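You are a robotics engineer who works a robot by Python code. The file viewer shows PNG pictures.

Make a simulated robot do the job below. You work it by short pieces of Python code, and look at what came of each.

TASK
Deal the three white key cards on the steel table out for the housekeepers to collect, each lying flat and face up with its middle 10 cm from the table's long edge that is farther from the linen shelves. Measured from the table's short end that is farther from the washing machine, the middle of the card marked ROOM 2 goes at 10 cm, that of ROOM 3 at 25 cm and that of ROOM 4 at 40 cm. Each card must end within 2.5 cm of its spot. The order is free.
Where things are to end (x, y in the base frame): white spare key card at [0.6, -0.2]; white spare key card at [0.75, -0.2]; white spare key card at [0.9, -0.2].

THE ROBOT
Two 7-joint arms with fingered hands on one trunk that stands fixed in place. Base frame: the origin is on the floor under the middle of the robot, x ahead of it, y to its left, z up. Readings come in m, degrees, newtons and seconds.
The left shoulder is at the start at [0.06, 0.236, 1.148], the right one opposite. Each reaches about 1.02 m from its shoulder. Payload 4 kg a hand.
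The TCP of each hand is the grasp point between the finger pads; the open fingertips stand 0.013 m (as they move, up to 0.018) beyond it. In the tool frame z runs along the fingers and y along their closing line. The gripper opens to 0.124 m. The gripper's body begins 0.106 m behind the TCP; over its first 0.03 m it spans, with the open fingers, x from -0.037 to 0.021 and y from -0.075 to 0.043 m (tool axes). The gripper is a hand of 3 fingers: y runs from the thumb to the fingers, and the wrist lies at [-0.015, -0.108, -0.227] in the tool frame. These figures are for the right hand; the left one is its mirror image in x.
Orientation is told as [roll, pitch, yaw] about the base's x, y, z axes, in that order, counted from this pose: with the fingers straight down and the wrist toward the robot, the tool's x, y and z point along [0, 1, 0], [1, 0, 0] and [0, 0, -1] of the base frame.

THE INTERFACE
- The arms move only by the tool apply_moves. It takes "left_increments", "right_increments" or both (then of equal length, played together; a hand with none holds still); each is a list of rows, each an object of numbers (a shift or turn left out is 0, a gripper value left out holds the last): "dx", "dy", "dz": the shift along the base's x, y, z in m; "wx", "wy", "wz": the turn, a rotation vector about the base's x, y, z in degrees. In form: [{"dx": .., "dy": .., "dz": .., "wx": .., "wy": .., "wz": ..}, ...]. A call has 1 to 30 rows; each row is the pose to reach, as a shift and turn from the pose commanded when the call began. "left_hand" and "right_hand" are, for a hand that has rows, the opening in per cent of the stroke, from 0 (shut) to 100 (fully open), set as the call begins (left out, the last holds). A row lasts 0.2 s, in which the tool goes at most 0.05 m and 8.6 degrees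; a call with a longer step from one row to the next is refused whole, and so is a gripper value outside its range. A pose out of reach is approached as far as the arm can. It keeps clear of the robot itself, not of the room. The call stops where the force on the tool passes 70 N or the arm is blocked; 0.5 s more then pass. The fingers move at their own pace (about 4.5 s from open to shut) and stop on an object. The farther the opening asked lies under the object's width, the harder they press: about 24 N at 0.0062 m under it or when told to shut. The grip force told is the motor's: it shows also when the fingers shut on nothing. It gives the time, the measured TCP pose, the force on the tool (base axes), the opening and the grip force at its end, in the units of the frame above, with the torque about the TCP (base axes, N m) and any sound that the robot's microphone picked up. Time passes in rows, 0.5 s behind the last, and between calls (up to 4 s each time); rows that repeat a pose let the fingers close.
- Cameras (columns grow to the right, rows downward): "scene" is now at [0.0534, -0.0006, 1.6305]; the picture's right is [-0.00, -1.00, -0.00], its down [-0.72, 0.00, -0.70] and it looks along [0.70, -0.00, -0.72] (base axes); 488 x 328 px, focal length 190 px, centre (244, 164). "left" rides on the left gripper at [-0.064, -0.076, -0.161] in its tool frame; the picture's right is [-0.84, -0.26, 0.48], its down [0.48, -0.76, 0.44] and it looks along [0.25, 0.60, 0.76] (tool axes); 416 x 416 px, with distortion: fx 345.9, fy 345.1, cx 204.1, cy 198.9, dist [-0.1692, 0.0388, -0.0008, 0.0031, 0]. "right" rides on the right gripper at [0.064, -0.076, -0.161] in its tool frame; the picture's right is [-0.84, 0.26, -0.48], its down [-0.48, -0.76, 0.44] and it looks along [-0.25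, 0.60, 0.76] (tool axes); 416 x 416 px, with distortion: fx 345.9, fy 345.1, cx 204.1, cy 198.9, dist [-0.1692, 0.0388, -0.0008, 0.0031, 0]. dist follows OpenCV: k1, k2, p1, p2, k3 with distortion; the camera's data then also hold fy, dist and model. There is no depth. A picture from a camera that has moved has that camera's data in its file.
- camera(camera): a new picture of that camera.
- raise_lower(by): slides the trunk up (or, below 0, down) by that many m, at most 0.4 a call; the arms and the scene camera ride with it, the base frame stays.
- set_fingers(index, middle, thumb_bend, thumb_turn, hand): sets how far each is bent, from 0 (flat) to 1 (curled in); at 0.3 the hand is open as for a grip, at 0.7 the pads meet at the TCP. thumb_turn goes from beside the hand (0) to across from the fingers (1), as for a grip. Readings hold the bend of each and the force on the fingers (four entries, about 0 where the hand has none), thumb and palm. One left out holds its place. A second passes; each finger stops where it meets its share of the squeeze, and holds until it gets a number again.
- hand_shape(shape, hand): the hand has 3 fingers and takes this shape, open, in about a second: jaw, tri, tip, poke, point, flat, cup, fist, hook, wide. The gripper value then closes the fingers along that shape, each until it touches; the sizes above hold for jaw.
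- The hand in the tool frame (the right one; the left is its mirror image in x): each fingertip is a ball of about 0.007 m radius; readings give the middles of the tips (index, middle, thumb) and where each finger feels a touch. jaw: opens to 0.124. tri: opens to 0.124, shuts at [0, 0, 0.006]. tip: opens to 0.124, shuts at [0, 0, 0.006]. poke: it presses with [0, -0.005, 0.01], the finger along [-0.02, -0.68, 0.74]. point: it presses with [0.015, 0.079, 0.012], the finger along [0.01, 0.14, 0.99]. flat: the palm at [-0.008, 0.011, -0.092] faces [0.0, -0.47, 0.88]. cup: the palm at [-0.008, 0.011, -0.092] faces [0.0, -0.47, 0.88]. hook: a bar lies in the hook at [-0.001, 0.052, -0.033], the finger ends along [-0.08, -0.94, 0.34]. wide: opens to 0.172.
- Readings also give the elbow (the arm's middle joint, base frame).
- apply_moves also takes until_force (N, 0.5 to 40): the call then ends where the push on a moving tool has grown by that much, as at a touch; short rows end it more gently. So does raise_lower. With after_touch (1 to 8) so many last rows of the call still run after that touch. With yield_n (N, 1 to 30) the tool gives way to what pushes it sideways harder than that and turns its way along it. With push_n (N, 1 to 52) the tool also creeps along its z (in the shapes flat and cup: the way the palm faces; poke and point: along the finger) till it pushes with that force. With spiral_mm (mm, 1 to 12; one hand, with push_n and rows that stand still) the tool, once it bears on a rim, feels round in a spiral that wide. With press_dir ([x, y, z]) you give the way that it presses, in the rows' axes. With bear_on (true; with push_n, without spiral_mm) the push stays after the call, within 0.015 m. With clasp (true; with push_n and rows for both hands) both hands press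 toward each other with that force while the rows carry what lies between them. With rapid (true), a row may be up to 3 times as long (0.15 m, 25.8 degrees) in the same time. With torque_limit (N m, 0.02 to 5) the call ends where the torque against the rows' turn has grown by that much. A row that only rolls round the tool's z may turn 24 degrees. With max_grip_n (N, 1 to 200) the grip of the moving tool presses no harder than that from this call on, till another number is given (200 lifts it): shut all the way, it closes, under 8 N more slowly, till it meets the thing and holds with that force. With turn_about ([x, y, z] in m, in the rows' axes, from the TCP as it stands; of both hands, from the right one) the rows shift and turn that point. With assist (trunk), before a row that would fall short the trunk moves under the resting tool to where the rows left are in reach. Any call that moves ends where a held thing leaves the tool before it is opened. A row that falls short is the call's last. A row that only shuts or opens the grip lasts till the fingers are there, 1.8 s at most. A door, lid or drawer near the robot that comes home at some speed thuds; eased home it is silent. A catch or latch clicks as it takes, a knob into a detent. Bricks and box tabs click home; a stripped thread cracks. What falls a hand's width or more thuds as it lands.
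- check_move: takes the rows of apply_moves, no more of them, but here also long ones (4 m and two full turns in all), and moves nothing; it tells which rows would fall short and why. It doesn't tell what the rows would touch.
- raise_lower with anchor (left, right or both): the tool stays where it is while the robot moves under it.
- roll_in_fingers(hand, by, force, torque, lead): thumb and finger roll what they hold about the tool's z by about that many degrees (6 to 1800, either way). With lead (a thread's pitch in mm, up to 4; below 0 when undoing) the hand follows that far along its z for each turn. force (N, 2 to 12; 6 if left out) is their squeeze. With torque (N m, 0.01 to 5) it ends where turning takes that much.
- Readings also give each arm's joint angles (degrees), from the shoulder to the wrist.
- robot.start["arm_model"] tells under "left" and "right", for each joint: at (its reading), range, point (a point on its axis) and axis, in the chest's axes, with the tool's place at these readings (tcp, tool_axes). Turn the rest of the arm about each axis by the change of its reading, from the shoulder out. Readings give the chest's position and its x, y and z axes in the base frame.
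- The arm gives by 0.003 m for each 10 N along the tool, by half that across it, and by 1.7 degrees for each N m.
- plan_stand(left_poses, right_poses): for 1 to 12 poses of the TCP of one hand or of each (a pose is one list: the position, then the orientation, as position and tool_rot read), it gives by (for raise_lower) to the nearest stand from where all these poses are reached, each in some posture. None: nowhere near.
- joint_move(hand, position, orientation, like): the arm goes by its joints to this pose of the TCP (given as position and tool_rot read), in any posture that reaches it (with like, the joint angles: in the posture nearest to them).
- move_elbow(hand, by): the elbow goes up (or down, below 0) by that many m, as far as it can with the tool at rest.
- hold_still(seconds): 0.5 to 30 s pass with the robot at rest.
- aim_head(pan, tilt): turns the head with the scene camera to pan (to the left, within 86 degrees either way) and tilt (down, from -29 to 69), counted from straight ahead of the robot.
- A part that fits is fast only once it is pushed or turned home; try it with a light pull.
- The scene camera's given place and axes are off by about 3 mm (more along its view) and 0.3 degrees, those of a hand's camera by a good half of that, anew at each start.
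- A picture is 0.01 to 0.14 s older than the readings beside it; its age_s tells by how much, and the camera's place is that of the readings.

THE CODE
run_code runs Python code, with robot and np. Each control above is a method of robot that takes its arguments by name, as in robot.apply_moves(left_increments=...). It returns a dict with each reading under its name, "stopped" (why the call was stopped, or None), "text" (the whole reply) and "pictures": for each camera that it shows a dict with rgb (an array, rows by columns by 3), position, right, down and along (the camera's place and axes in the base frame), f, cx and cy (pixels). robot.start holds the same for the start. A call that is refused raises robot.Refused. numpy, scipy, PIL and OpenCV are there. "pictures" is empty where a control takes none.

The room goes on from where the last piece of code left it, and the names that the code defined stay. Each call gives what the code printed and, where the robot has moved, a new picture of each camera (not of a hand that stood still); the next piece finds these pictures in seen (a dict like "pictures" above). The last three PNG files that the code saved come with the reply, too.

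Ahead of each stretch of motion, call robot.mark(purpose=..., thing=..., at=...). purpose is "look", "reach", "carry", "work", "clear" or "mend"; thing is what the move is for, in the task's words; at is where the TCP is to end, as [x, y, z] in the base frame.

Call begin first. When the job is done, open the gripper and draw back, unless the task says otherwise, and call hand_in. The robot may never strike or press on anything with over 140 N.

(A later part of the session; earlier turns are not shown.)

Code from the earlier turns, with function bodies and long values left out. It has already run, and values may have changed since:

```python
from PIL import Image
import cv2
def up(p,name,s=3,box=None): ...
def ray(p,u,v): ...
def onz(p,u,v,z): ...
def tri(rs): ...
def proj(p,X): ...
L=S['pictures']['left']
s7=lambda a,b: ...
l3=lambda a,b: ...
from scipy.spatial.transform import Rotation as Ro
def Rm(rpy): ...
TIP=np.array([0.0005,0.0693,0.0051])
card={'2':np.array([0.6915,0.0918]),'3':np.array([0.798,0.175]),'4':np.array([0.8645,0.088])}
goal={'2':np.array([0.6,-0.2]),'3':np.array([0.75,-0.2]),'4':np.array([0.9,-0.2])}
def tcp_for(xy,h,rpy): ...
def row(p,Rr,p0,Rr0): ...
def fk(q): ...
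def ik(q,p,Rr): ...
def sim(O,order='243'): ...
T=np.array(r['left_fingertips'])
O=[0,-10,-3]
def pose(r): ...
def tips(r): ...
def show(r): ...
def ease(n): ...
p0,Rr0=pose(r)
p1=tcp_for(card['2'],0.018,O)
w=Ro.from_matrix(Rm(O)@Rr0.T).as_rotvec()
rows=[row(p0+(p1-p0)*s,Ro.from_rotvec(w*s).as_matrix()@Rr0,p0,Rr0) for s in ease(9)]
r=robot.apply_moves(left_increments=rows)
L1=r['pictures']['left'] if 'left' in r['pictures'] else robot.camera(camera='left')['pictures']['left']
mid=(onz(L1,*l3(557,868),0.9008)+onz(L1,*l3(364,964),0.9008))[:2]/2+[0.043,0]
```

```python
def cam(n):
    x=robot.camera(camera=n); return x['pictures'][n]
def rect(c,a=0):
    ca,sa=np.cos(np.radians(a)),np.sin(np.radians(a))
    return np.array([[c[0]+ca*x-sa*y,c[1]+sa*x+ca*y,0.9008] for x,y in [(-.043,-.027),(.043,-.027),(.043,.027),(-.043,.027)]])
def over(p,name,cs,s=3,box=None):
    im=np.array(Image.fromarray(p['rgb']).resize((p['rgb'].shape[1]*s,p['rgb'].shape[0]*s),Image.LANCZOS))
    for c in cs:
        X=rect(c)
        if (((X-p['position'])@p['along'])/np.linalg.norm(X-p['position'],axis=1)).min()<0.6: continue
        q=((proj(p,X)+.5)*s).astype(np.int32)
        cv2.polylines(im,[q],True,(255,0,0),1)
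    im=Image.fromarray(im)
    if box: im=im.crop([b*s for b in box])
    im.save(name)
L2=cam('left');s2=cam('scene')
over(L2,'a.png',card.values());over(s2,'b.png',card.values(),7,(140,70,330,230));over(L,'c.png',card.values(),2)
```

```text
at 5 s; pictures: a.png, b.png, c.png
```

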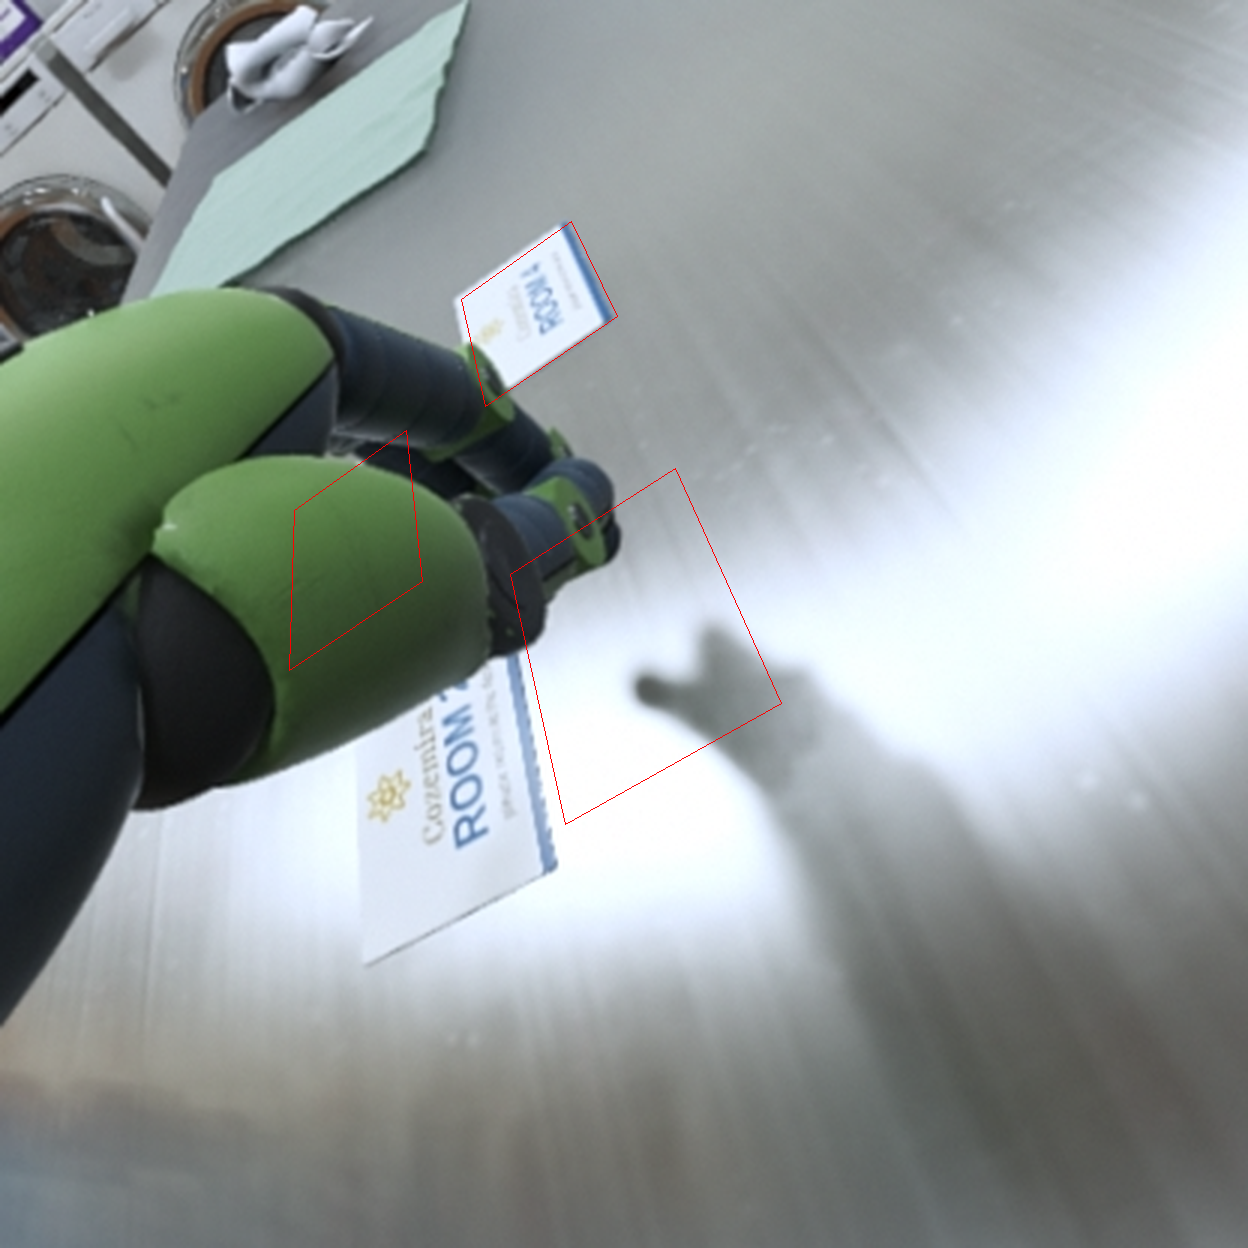

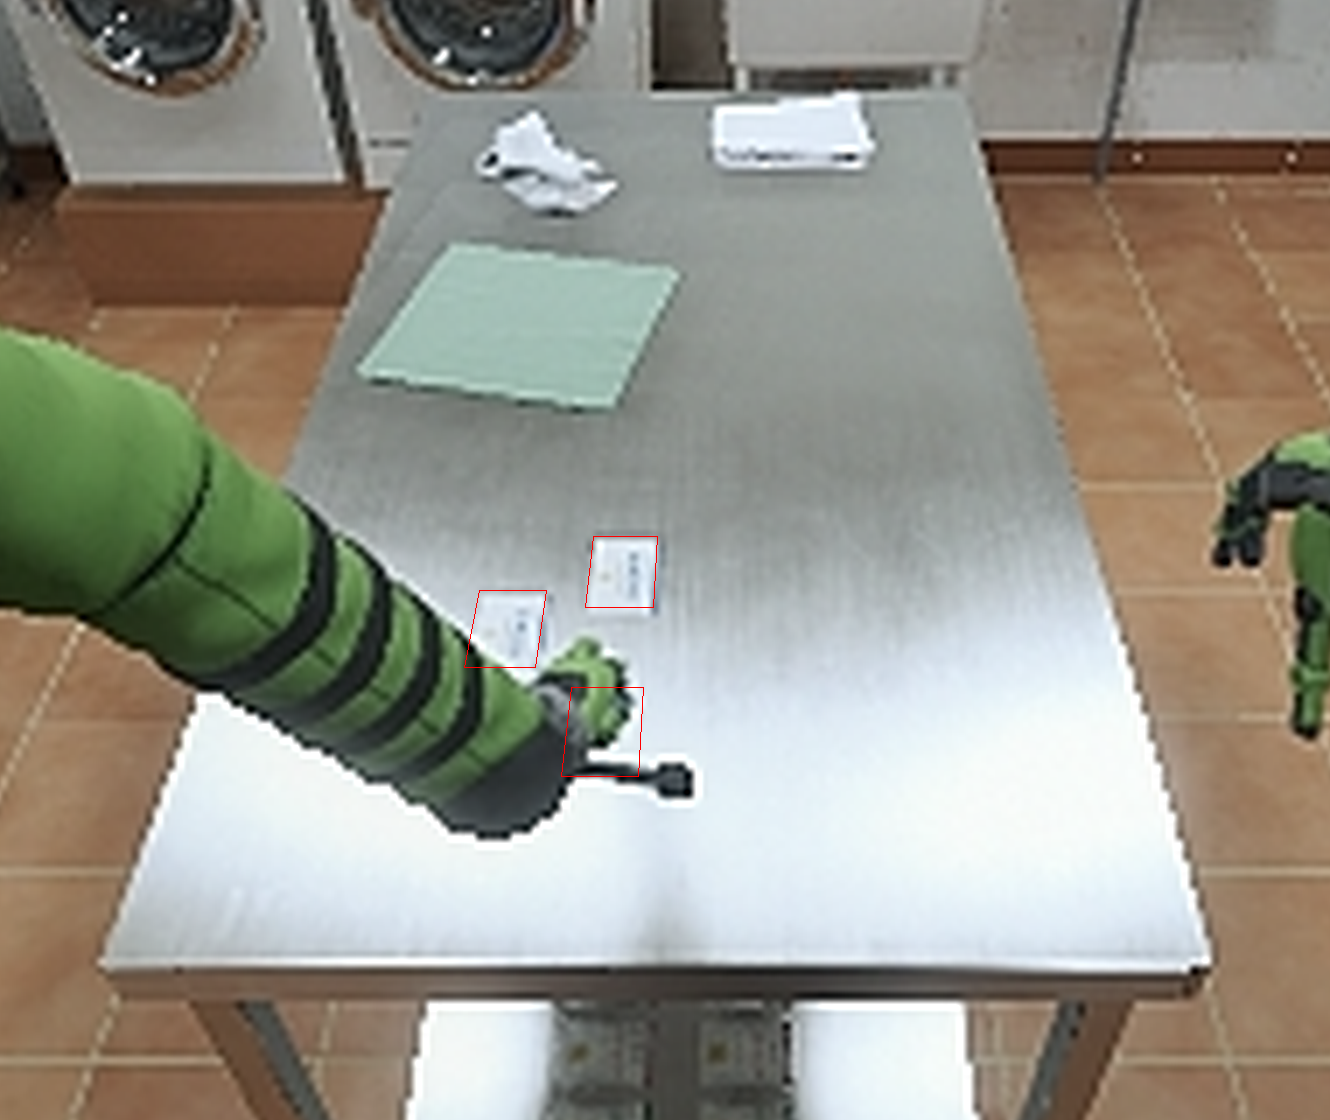

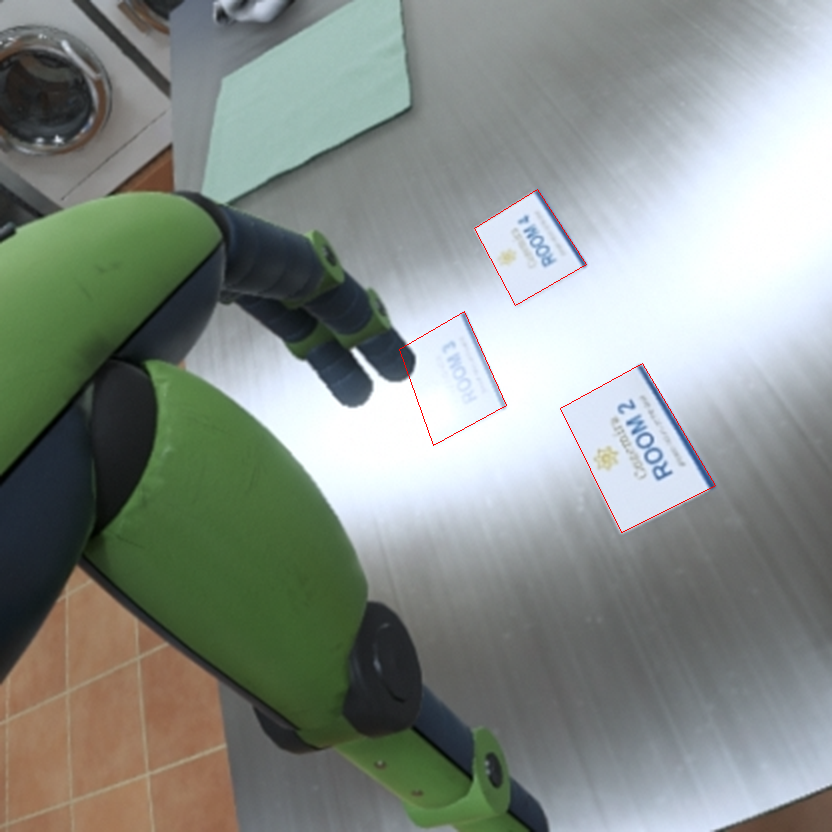

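```python
card['2']=np.array([0.683,0.149])
robot.mark(purpose='reach',thing='key card ROOM 2',at=tcp_for(card['2'],0,O).round(3).tolist())
p0=p1.copy()
p1=tcp_for(card['2'],0.010,O)
rows=[row(p0+(p1-p0)*s,Rm(O),p0,Rm(O)) for s in ease(4)]
r=robot.apply_moves(left_increments=rows)
show(r)
L2=cam('left');over(L2,'a.png',card.values(),2)
```

```text
stopped None t 5.9
  left_position [0.6138, 0.1516, 0.9104]
  left_tool_rot [-0.1, -9.9, -2.8]
  left_wrist_force [0.2, -0.9, 0.8]
  left_wrist_torque [-0.01, -0.03, 0.01]
  left_gripper_force 0.1
  left_bend [0.3, 0.3, 1.0, 0.98]
  left_finger forces [0.1, 0.0, 0.0, 0.0, 0.0, 0.0]
  left_fingertips [[-0.0083, 0.0696, 0.0055], [0.0089, 0.0695, 0.005], [-0.0162, 0.06, -0.0185]]
  left_joint angles [-4.7, 36.8, 2.0, 127.2, -149.7, 35.3, 141.4]
  left_elbow [0.3276, 0.315, 1.4349]
  left joints allow a turn about the tool's z of [340.0, -210.0]
  tips [[0.6828, 0.1399, 0.917], [0.6835, 0.1571, 0.9174], [0.6689, 0.1327, 0.939]]
at 6 s; pictures: scene, left, a.png
```

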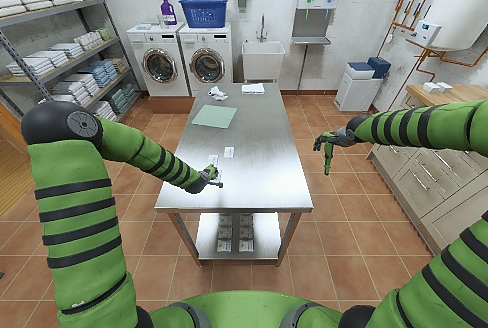

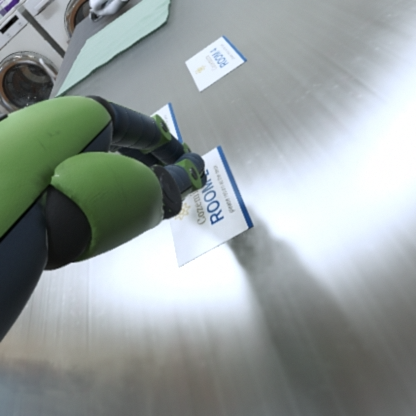

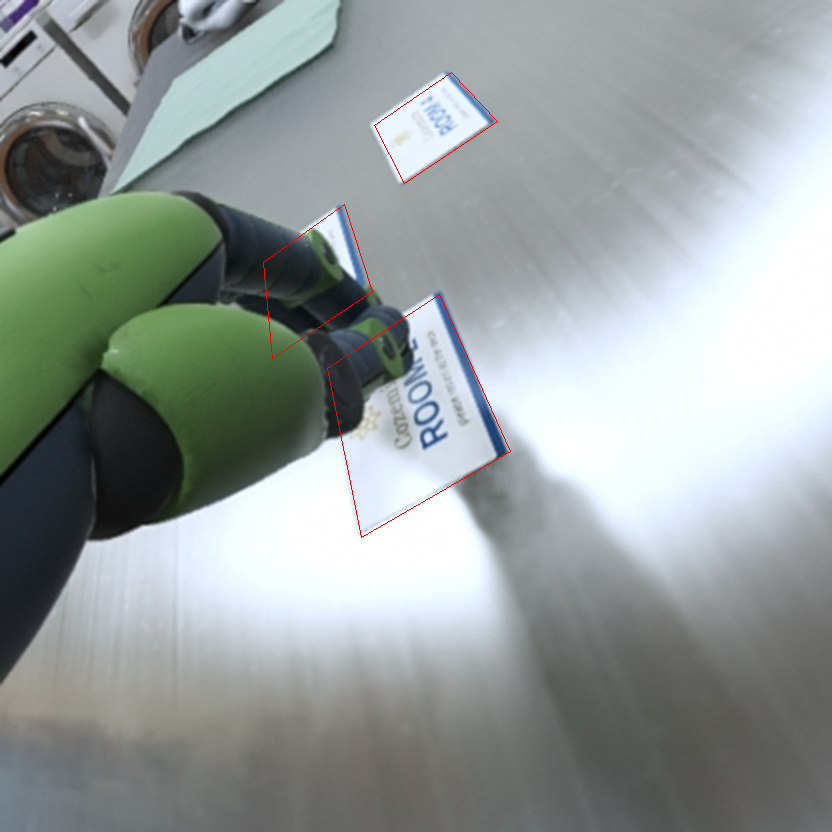

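```python
r=robot.apply_moves(left_increments=[{'dz':-d} for d in (0.004,0.007,0.0085,0.010,0.0115,0.013,0.0145,0.016,0.0175)],until_force=3)
show(r);print(r['text'])
```

```text
stopped stopped in row 7 (left hand): the force on the tool changed by as much as was asked; the commanded pose now lies on the row's line, as far along as the tool got t 7.8
  left_position [0.6125, 0.1499, 0.9013]
  left_tool_rot [-0.1, -10.3, -2.9]
  left_wrist_force [-0.8, 0.4, 0.1]
  left_wrist_torque [-0.02, -0.04, -0.03]
  left_gripper_force 0.2
  left_bend [0.3, 0.3, 1.0, 0.98]
  left_finger forces [0.0, 0.4, 0.0, 0.0, 0.0, 0.0]
  left_fingertips [[-0.0083, 0.0696, 0.0055], [0.0089, 0.0695, 0.005], [-0.0162, 0.06, -0.0185]]
  left_touch [None, [0.0094, 0.0702, 0.0125], None]
  left_joint angles [-3.8, 38.1, 2.7, 127.3, -150.9, 37.0, 142.1]
  left_elbow [0.3366, 0.3175, 1.4284]
  left joints allow a turn about the tool's z of [340.0, -210.0]
  tips [[0.6814, 0.1381, 0.9083], [0.6821, 0.1553, 0.9088], [0.6673, 0.1309, 0.9303]]
time_s: 7.8
left_position: [0.6125, 0.1499, 0.9013]
left_tool_rot: [-0.1, -10.3, -2.9]
left_wrist_force: [-0.8, 0.4, 0.1]
left_wrist_torque: [-0.02, -0.04, -0.03]
left_grip_width: 0.0119
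left_gripper_force: 0.2
left_shape: fingers
left_bend: [0.3, 0.3, 1.0, 0.98]
left_finger forces: [0.0, 0.4, 0.0, 0.0, 0.0, 0.0]
left_fingertips: [[-0.0083, 0.0696, 0.0055], [0.0089, 0.0695, 0.005], [-0.0162, 0.06, -0.0185]]
left_touch: [-, [0.0094, 0.0702, 0.0125], -]
left_joint angles: [-3.8, 38.1, 2.7, 127.3, -150.9, 37.0, 142.1]
left_elbow: [0.3366, 0.3175, 1.4284]
right_position: [0.6026, -0.3074, 1.0928]
right_tool_rot: [0.1, 0.1, 0.1]
right_wrist_force: [0.3, 0.7, 0.3]
right_wrist_torque: [-0.01, 0.0, 0.01]
right_grip_width: 0.1237
right_gripper_force: 0.1
right_shape: jaw
right_bend: [0.3, 0.3, 0.3, 0.98]
right_finger forces: [0.0, 0.0, 0.0, 0.0, 0.1, 0.0]
right_fingertips: [[0.0078, 0.069, 0.0051], [-0.0095, 0.0695, 0.0049], [-0.0004, -0.0688, 0.0019]]
right_joint angles: [-2.5, 10.8, -6.1, 116.2, -43.7, 18.7, 27.7]
right_elbow: [0.1732, -0.3689, 1.5109]
left joints allow a turn about the tool's z of: [340.0, -210.0]
trunk travel left (down, up): [-0.511, 0.079]
chest position: [0.0032, -0.0007, 1.148]
chest axes: [[1.0, 0.0, -0.0019], [0.0, 1.0, 0.0003], [0.0019, -0.0003, 1.0]]
head pan, tilt: [0.0, 45.8]
stopped in row 7 (left hand): the force on the tool changed by as much as was asked; the commanded pose now lies on the row's line, as far along as the tool got
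at 8 s; pictures: scene, left
```

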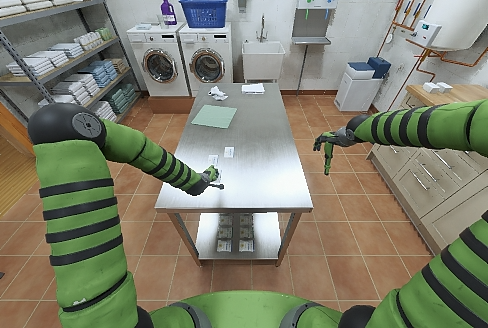

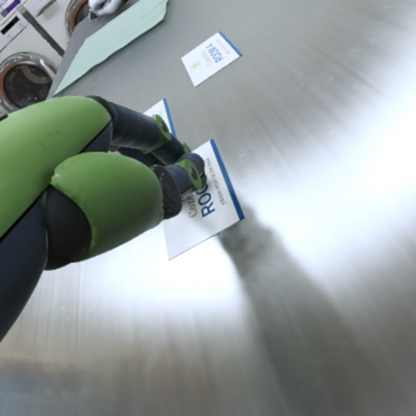

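```python
def trap(n,a=4):
    v=np.ones(n);k=(np.arange(a)+0.5)/a
    v[:a]=k;v[-a:]=k[::-1]
    return np.cumsum(v)/v.sum()
def slide(n,d,N=26,pre=3,F=5):
    p,_=pose(r)
    robot.mark(purpose='carry',thing='key card ROOM '+n,at=(p+[d[0],d[1],0]).round(3).tolist())
    rows=[{'dx':0.0}]*pre+[{'dx':float(d[0]*s),'dy':float(d[1]*s)} for s in trap(N)]
    c=robot.check_move(left_increments=rows)['text'];print(c)
    assert 'every row is in reach' in c
    return robot.apply_moves(left_increments=rows,push_n=F,press_dir=[0,0,-1])
r=slide('2',goal['2']-card['2'])
show(r);print(r['text'][-400:])
L2=cam('left');over(L2,'a.png',goal.values(),3)
```

```text
every row is in reach
left fingertips at the last pose, as now bent (base frame): [[0.599, -0.209, 0.909], [0.599, -0.192, 0.909], [0.585, -0.216, 0.931]]
stopped None t 14.0
  left_position [0.5319, -0.1983, 0.8988]
  left_tool_rot [-0.1, -11.0, -2.8]
  left_wrist_force [0.4, 1.6, 6.4]
  left_wrist_torque [0.06, -0.39, 0.08]
  left_gripper_force 2.6
  left_bend [0.29, 0.29, 1.0, 0.98]
  left_finger forces [0.4, 5.6, 0.0, 0.1, 0.1, 0.0]
  left_fingertips [[-0.0083, 0.0696, 0.0055], [0.0094, 0.0721, 0.0043], [-0.0157, 0.0601, -0.0197]]
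  left_touch [[-0.0073, 0.0686, 0.0094], [0.0098, 0.074, 0.0119], None]
  left_joint angles [-35.2, 61.3, 16.7, 106.6, -110.3, 57.6, 131.1]
  left_elbow [0.3521, 0.0807, 1.3708]
  left joints allow a turn about the tool's z of [200.0, -90.0]
  tips [[0.6008, -0.21, 0.9067], [0.6039, -0.1924, 0.9083], [0.5863, -0.2166, 0.9296]]
5, 0.0049], [-0.0004, -0.0688, 0.0019]]
right_joint angles: [-2.5, 10.8, -6.1, 116.2, -43.7, 18.8, 27.7]
right_elbow: [0.1732, -0.3689, 1.5109]
left joints allow a turn about the tool's z of: [200.0, -90.0]
trunk travel left (down, up): [-0.511, 0.079]
chest position: [0.0017, -0.0012, 1.1479]
chest axes: [[1.0, 0.0, -0.0016], [0.0, 1.0, 0.0011], [0.0016, -0.0011, 1.0]]
head pan, tilt: [0.0, 45.8]
at 14 s; pictures: scene, left, a.png
```

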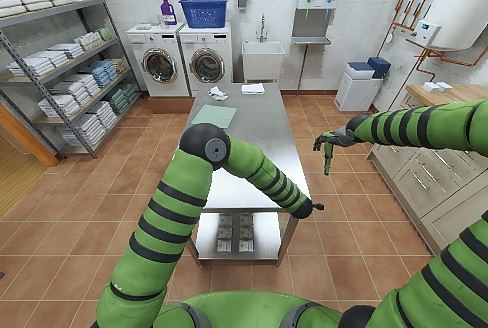

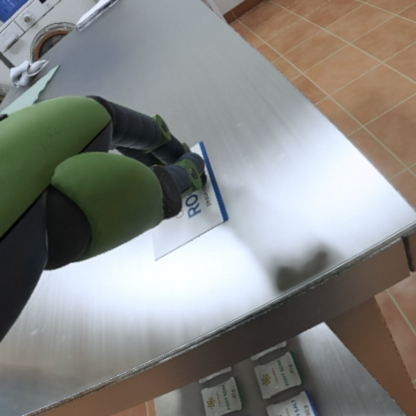

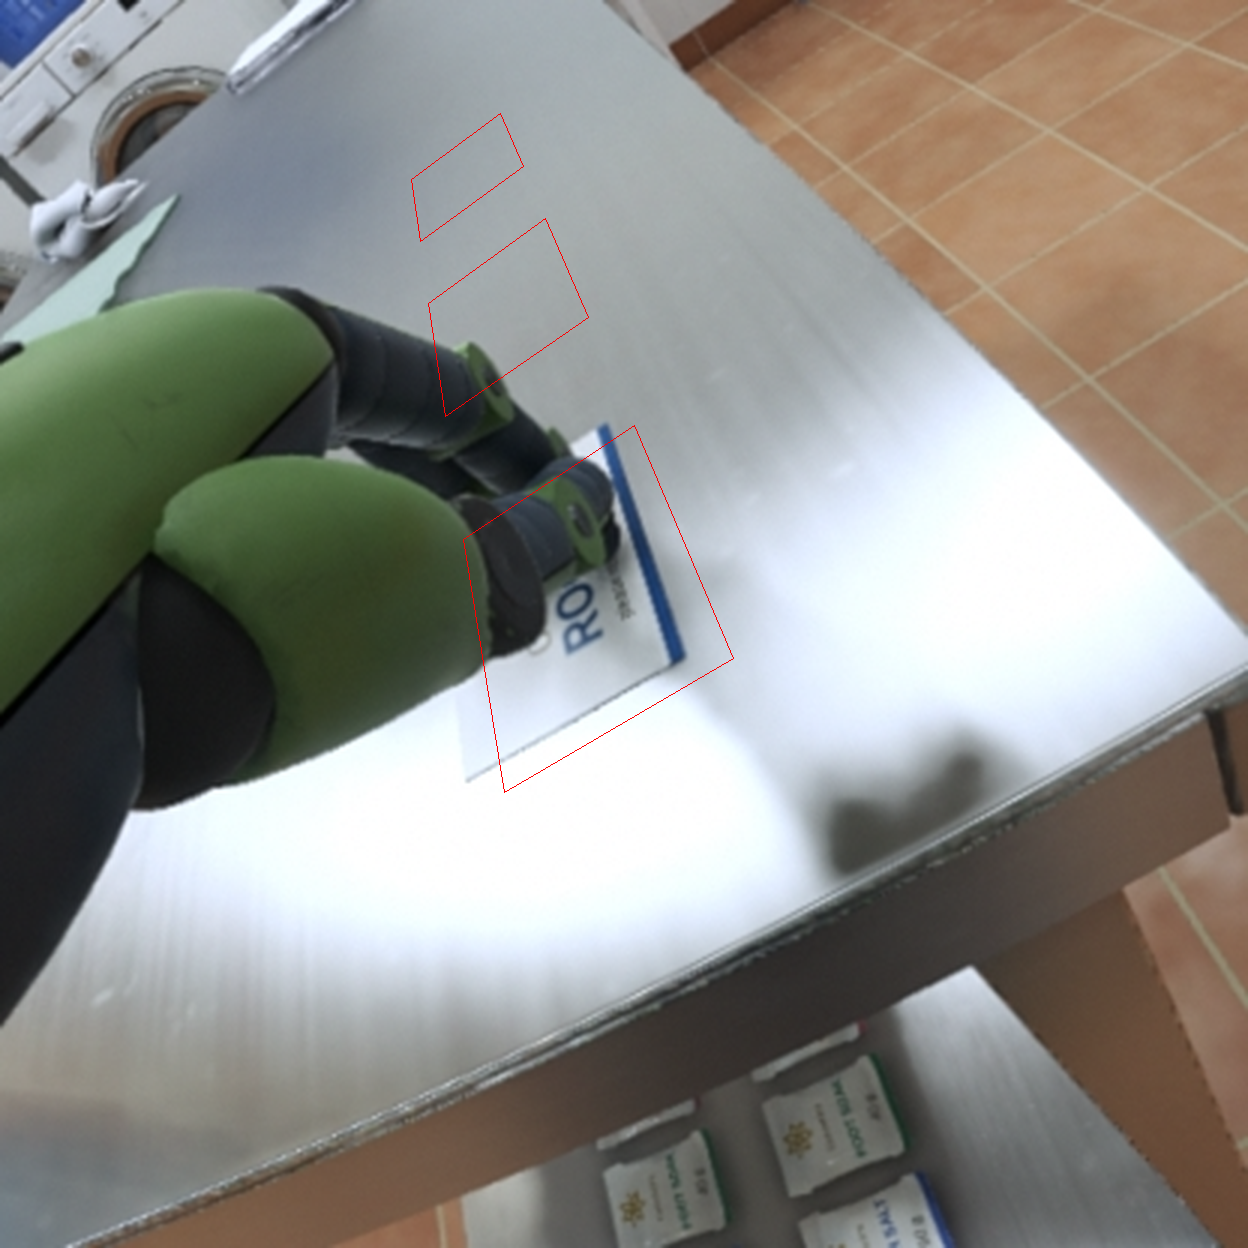

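```python
P=np.array([onz(L2,*l3(*a),0.9008) for a in [(606,424),(685,659),(467,781)]]);print(P,(P[0]+P[2])/2)
print([onz(L2,*l3(*a),0.90) for a in [(690,75),(1040,408),(1246,630),(1200,688),(640,985),(100,1230)]])
```

```text
[[ 0.6512 -0.2203  0.9008]
 [ 0.5634 -0.2181  0.9008]
 [ 0.5652 -0.1645  0.9008]] [ 0.6082 -0.1924  0.9008]
[array([ 0.834 , -0.3022,  0.9   ]), array([ 0.5726, -0.3012,  0.9   ]), array([ 0.5088, -0.3005,  0.9   ]), array([ 0.5043, -0.2897,  0.9   ]), array([ 0.5049, -0.1916,  0.9   ]), array([ 0.5045, -0.0539,  0.9   ])]
at 14 s; pictures: none, as the robot has not moved
```

```python
def hop(n,xy,h=0.012,H=0.03,N=13):
    p0,_=pose(r);p0=p0-[0,0,0.001]
    p1=tcp_for(xy,h,O)
    robot.mark(purpose='reach',thing='key card ROOM '+n,at=tcp_for(xy,0,O).round(3).tolist())
    rows=[{'dz':0.005},{'dz':0.015}]
    d=p1-p0
    for i,s in enumerate(trap(N,3)):
        t=(i+1)/N
        rows.append({'dx':float(d[0]*s),'dy':float(d[1]*s),'dz':float(0.015+(d[2]-0.015)*t+(H-0.012)*np.sin(np.pi*t))})
    c=robot.check_move(left_increments=rows)['text'];print(c)
    assert 'every row is in reach' in c
    return robot.apply_moves(left_increments=rows)
r=hop('4',card['4']+[-0.006,0.003])
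show(r)
L2=cam('left');over(L2,'a.png',[card['4'],card['3']],3)
```

```text
every row is in reach
left fingertips at the last pose, as now bent (base frame): [[0.857, 0.083, 0.919], [0.859, 0.1, 0.92], [0.842, 0.076, 0.942]]
stopped None t 17.5
  left_position [0.7862, 0.0955, 0.9119]
  left_tool_rot [0.0, -10.0, -3.0]
  left_wrist_force [0.3, 0.6, -0.3]
  left_wrist_torque [0.02, 0.03, -0.03]
  left_gripper_force 0.0
  left_bend [0.29, 0.3, 1.0, 0.98]
  left_finger forces [0.1, 0.1, 0.0, 0.0, 0.0, 0.0]
  left_fingertips [[-0.0083, 0.0696, 0.0055], [0.0086, 0.0692, 0.0043], [-0.0157, 0.0601, -0.0197]]
  left_joint angles [-6.6, 52.6, 4.6, 91.8, -118.7, 23.7, 107.7]
  left_elbow [0.3961, 0.2658, 1.3568]
  left joints allow a turn about the tool's z of [130.0, -130.0]
  tips [[0.8552, 0.0836, 0.9186], [0.8555, 0.1005, 0.9197], [0.8411, 0.0769, 0.9417]]
at 18 s; pictures: scene, left, a.png
```

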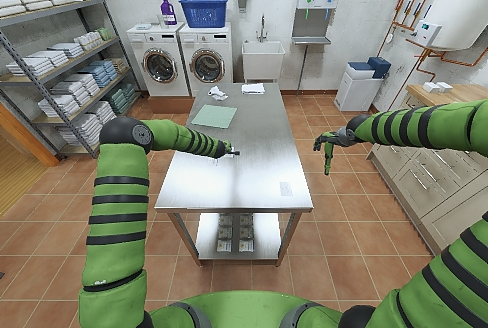

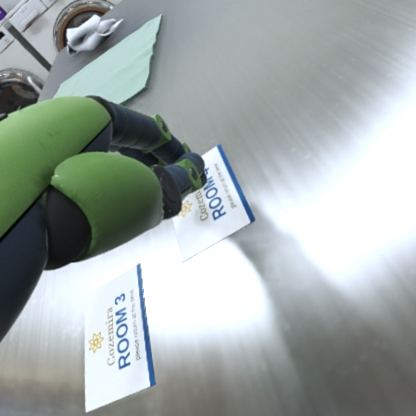

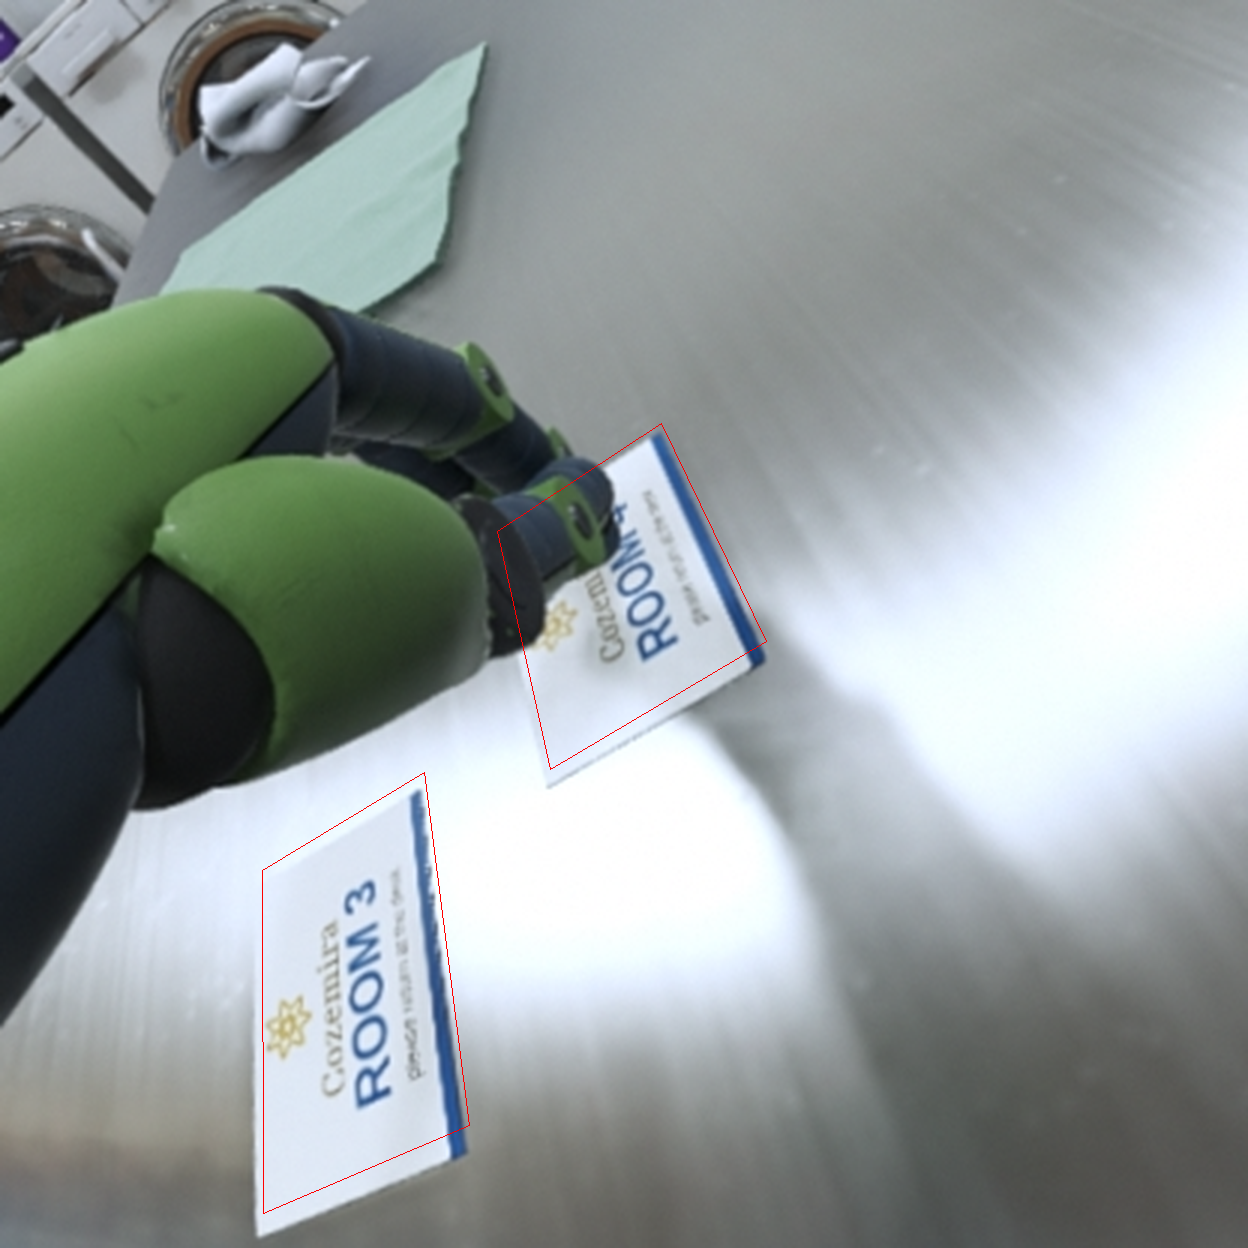

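```python
card['4']=(onz(L2,*l3(659,431),0.9008)+onz(L2,*l3(548,787),0.9008))[:2]/2
card['3']=(onz(L2,*l3(421,789),0.9008)+onz(L2,*l3(257,1237),0.9008))[:2]/2
print(card)
r=robot.apply_moves(left_increments=[{'dz':-d} for d in (0.004,0.008,0.010,0.0115,0.013,0.0145,0.016,0.0175)],until_force=3)
show(r)
```

```text
{'2': array([0.683, 0.149]), '3': array([0.7938, 0.1769]), '4': array([0.8613, 0.0895])}
stopped stopped in row 7 (left hand): the force on the tool changed by as much as was asked; the commanded pose now lies on the row's line, as far along as the tool got t 19.4
  left_position [0.788, 0.0933, 0.9011]
  left_tool_rot [0.0, -10.4, -3.1]
  left_wrist_force [0.9, -0.6, 1.3]
  left_wrist_torque [-0.02, -0.13, -0.02]
  left_gripper_force 0.5
  left_bend [0.29, 0.3, 1.0, 0.98]
  left_finger forces [0.0, 1.1, 0.0, 0.1, 0.1, 0.1]
  left_fingertips [[-0.0083, 0.0696, 0.0055], [0.0088, 0.0704, 0.005], [-0.0157, 0.0601, -0.0197]]
  left_touch [None, [0.0099, 0.0711, 0.0132], None]
  left_joint angles [-5.4, 53.9, 5.8, 91.6, -121.9, 24.8, 109.9]
  left_elbow [0.4009, 0.2707, 1.3515]
  left joints allow a turn about the tool's z of [130.0, -130.0]
  tips [[0.8569, 0.0813, 0.9083], [0.8585, 0.0983, 0.9089], [0.8426, 0.0746, 0.9313]]
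at 19 s; pictures: scene, left
```

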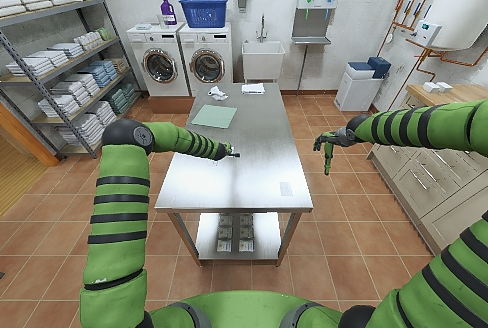

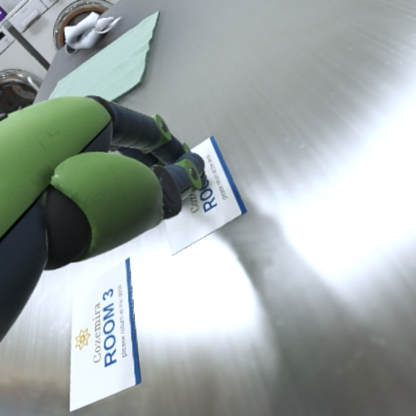

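```python
r=slide('4',goal['4']-card['4']+[-0.003,-0.006],N=23,pre=3)
show(r)
L2=cam('left');over(L2,'a.png',goal.values(),3)
```

```text
every row is in reach
left fingertips at the last pose, as now bent (base frame): [[0.892, -0.212, 0.909], [0.893, -0.195, 0.909], [0.878, -0.22, 0.932]]
stopped None t 25.0
  left_position [0.8251, -0.2003, 0.899]
  left_tool_rot [-0.1, -11.0, -2.8]
  left_wrist_force [-0.6, 1.5, 4.7]
  left_wrist_torque [0.01, -0.34, 0.12]
  left_gripper_force 1.9
  left_bend [0.29, 0.29, 1.0, 0.98]
  left_finger forces [0.1, 4.7, 0.0, 0.0, 0.0, 0.1]
  left_fingertips [[-0.0083, 0.0696, 0.0055], [0.0104, 0.0713, 0.0041], [-0.0157, 0.0601, -0.0197]]
  left_touch [None, [0.0091, 0.0728, 0.0123], None]
  left_joint angles [-26.1, 83.5, 13.7, 44.4, -85.6, 41.0, 76.1]
  left_elbow [0.4155, 0.0615, 1.2167]
  left joints allow a turn about the tool's z of [60.0, -20.0]
  tips [[0.894, -0.212, 0.9069], [0.8963, -0.1934, 0.9086], [0.8795, -0.2186, 0.9298]]
at 25 s; pictures: scene, left, a.png
```

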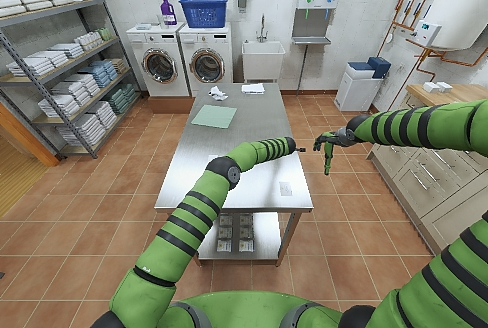

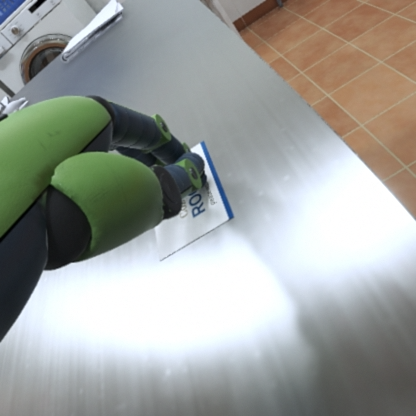

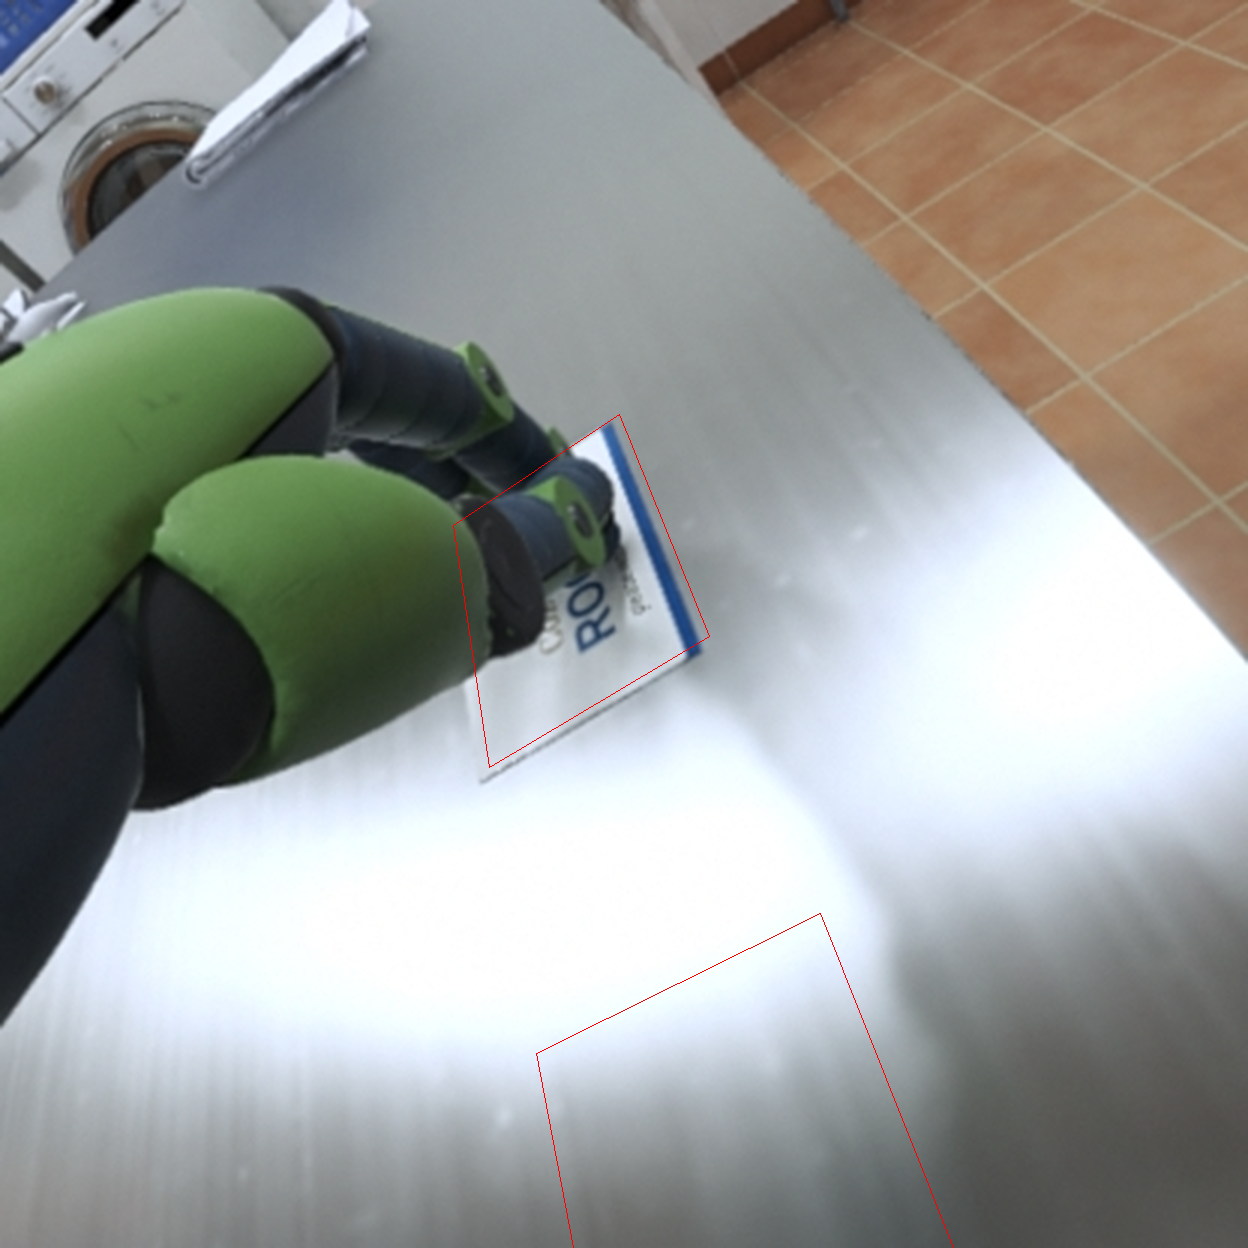

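```python
print((onz(L2,*l3(611,422),0.9008)+onz(L2,*l3(480,783),0.9008))/2)
r=hop('3',card['3']+[0.0,0.001])
show(r)
L2=cam('left');over(L2,'a.png',[card['3']],3)
```

```text
[ 0.8983 -0.1972  0.9008]
every row is in reach
left fingertips at the last pose, as now bent (base frame): [[0.792, 0.169, 0.919], [0.793, 0.187, 0.92], [0.777, 0.161, 0.942]]
stopped None t 28.5
  left_position [0.7231, 0.1808, 0.9117]
  left_tool_rot [-0.1, -10.2, -3.1]
  left_wrist_force [-0.1, 0.3, 0.8]
  left_wrist_torque [0.02, 0.0, -0.01]
  left_gripper_force 0.0
  left_bend [0.29, 0.3, 1.0, 0.98]
  left_finger forces [0.0, 0.1, 0.0, 0.1, 0.0, 0.1]
  left_fingertips [[-0.0083, 0.0696, 0.0055], [0.0089, 0.0687, 0.0053], [-0.0157, 0.0601, -0.0197]]
  left_joint angles [5.8, 43.3, 10.2, 107.8, -138.5, 26.3, 120.3]
  left_elbow [0.3606, 0.3491, 1.3857]
  left joints allow a turn about the tool's z of [340.0, -190.0]
  tips [[0.792, 0.1687, 0.9186], [0.792, 0.186, 0.9186], [0.7778, 0.1621, 0.9418]]
at 28 s; pictures: scene, left, a.png
```

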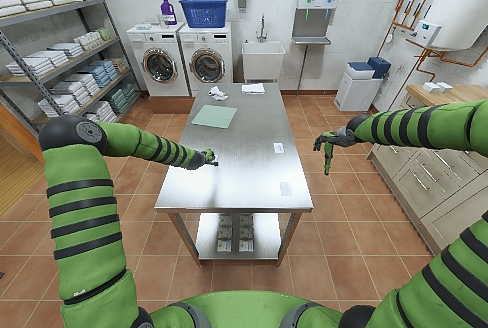

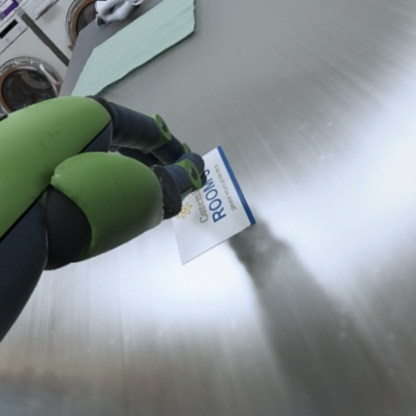

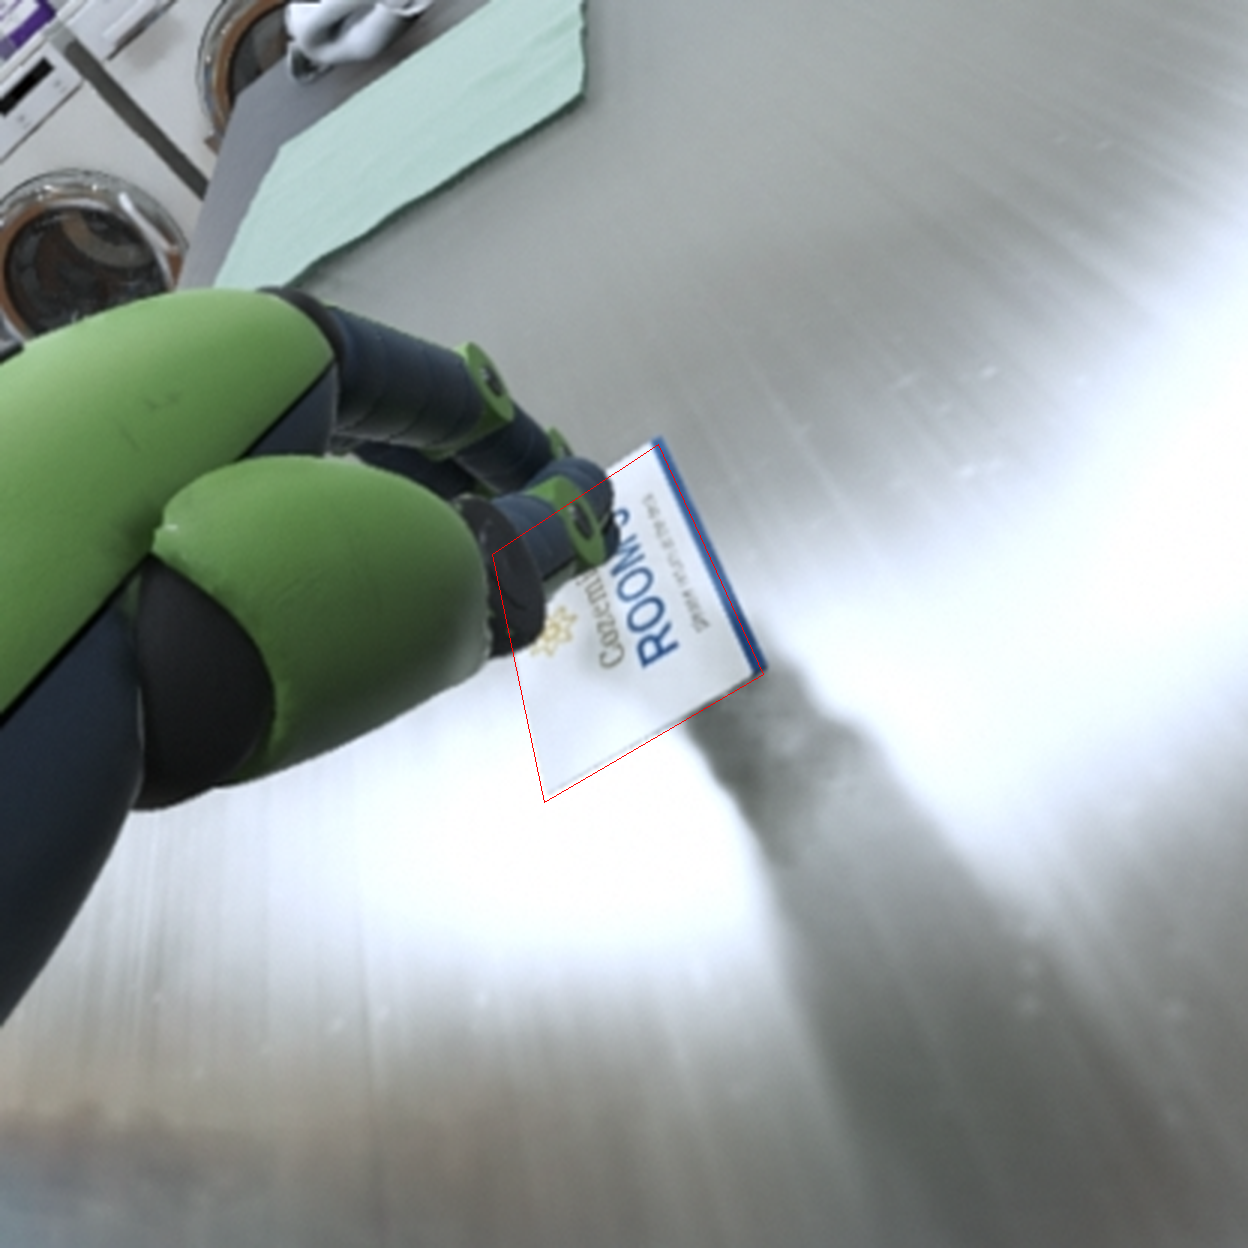

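```python
card['3']=(onz(L2,*l3(661,436),0.9008)+onz(L2,*l3(546,796),0.9008))[:2]/2
r=robot.apply_moves(left_increments=[{'dz':-d} for d in (0.004,0.008,0.010,0.0115,0.013,0.0145,0.016,0.0175)],until_force=3)
show(r)
assert r['stopped'] and abs(tips(r)[1,2]-0.9085)<0.002
r=slide('3',goal['3']-card['3']+[-0.003,-0.008],N=27,pre=3)
show(r)
L2=cam('left');over(L2,'a.png',goal.values(),3)
```

```text
stopped stopped in row 7 (left hand): the force on the tool changed by as much as was asked; the commanded pose now lies on the row's line, as far along as the tool got t 30.3
  left_position [0.7226, 0.1812, 0.9017]
  left_tool_rot [0.0, -10.4, -3.1]
  left_wrist_force [0.0, 0.1, 1.3]
  left_wrist_torque [0.05, -0.09, -0.04]
  left_gripper_force 0.6
  left_bend [0.29, 0.3, 1.0, 0.98]
  left_finger forces [0.0, 1.3, 0.0, 0.0, 0.0, 0.1]
  left_fingertips [[-0.0083, 0.0696, 0.0055], [0.0093, 0.0698, 0.0045], [-0.0157, 0.0601, -0.0197]]
  left_touch [None, [0.0104, 0.0704, 0.0135], None]
  left_joint angles [6.3, 44.5, 10.2, 107.8, -141.2, 27.0, 122.6]
  left_elbow [0.364, 0.3488, 1.3795]
  left joints allow a turn about the tool's z of [340.0, -190.0]
  tips [[0.7915, 0.1692, 0.9089], [0.7925, 0.1867, 0.9099], [0.7772, 0.1625, 0.9319]]
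every row is in reach
left fingertips at the last pose, as now bent (base frame): [[0.743, -0.215, 0.908], [0.744, -0.198, 0.908], [0.728, -0.222, 0.931]]
stopped None t 36.7
  left_position [0.6753, -0.2017, 0.8983]
  left_tool_rot [0.2, -11.0, -2.8]
  left_wrist_force [-0.5, 1.6, 6.7]
  left_wrist_torque [0.04, -0.39, 0.1]
  left_gripper_force 2.5
  left_bend [0.29, 0.29, 1.0, 0.98]
  left_finger forces [0.3, 5.3, 0.1, 0.1, 0.1, 0.0]
  left_fingertips [[-0.0083, 0.0696, 0.0055], [0.0105, 0.0729, 0.0038], [-0.0157, 0.0601, -0.0197]]
  left_touch [[-0.0079, 0.0687, 0.0102], [0.0102, 0.0735, 0.0122], None]
  left_joint angles [-26.4, 68.8, 18.4, 83.8, -108.2, 50.6, 110.5]
  left_elbow [0.3984, 0.1031, 1.313]
  left joints allow a turn about the tool's z of [50.0, -40.0]
  tips [[0.7442, -0.2134, 0.9062], [0.748, -0.1947, 0.9085], [0.7297, -0.2201, 0.9291]]
at 37 s; pictures: scene, left, a.png
```

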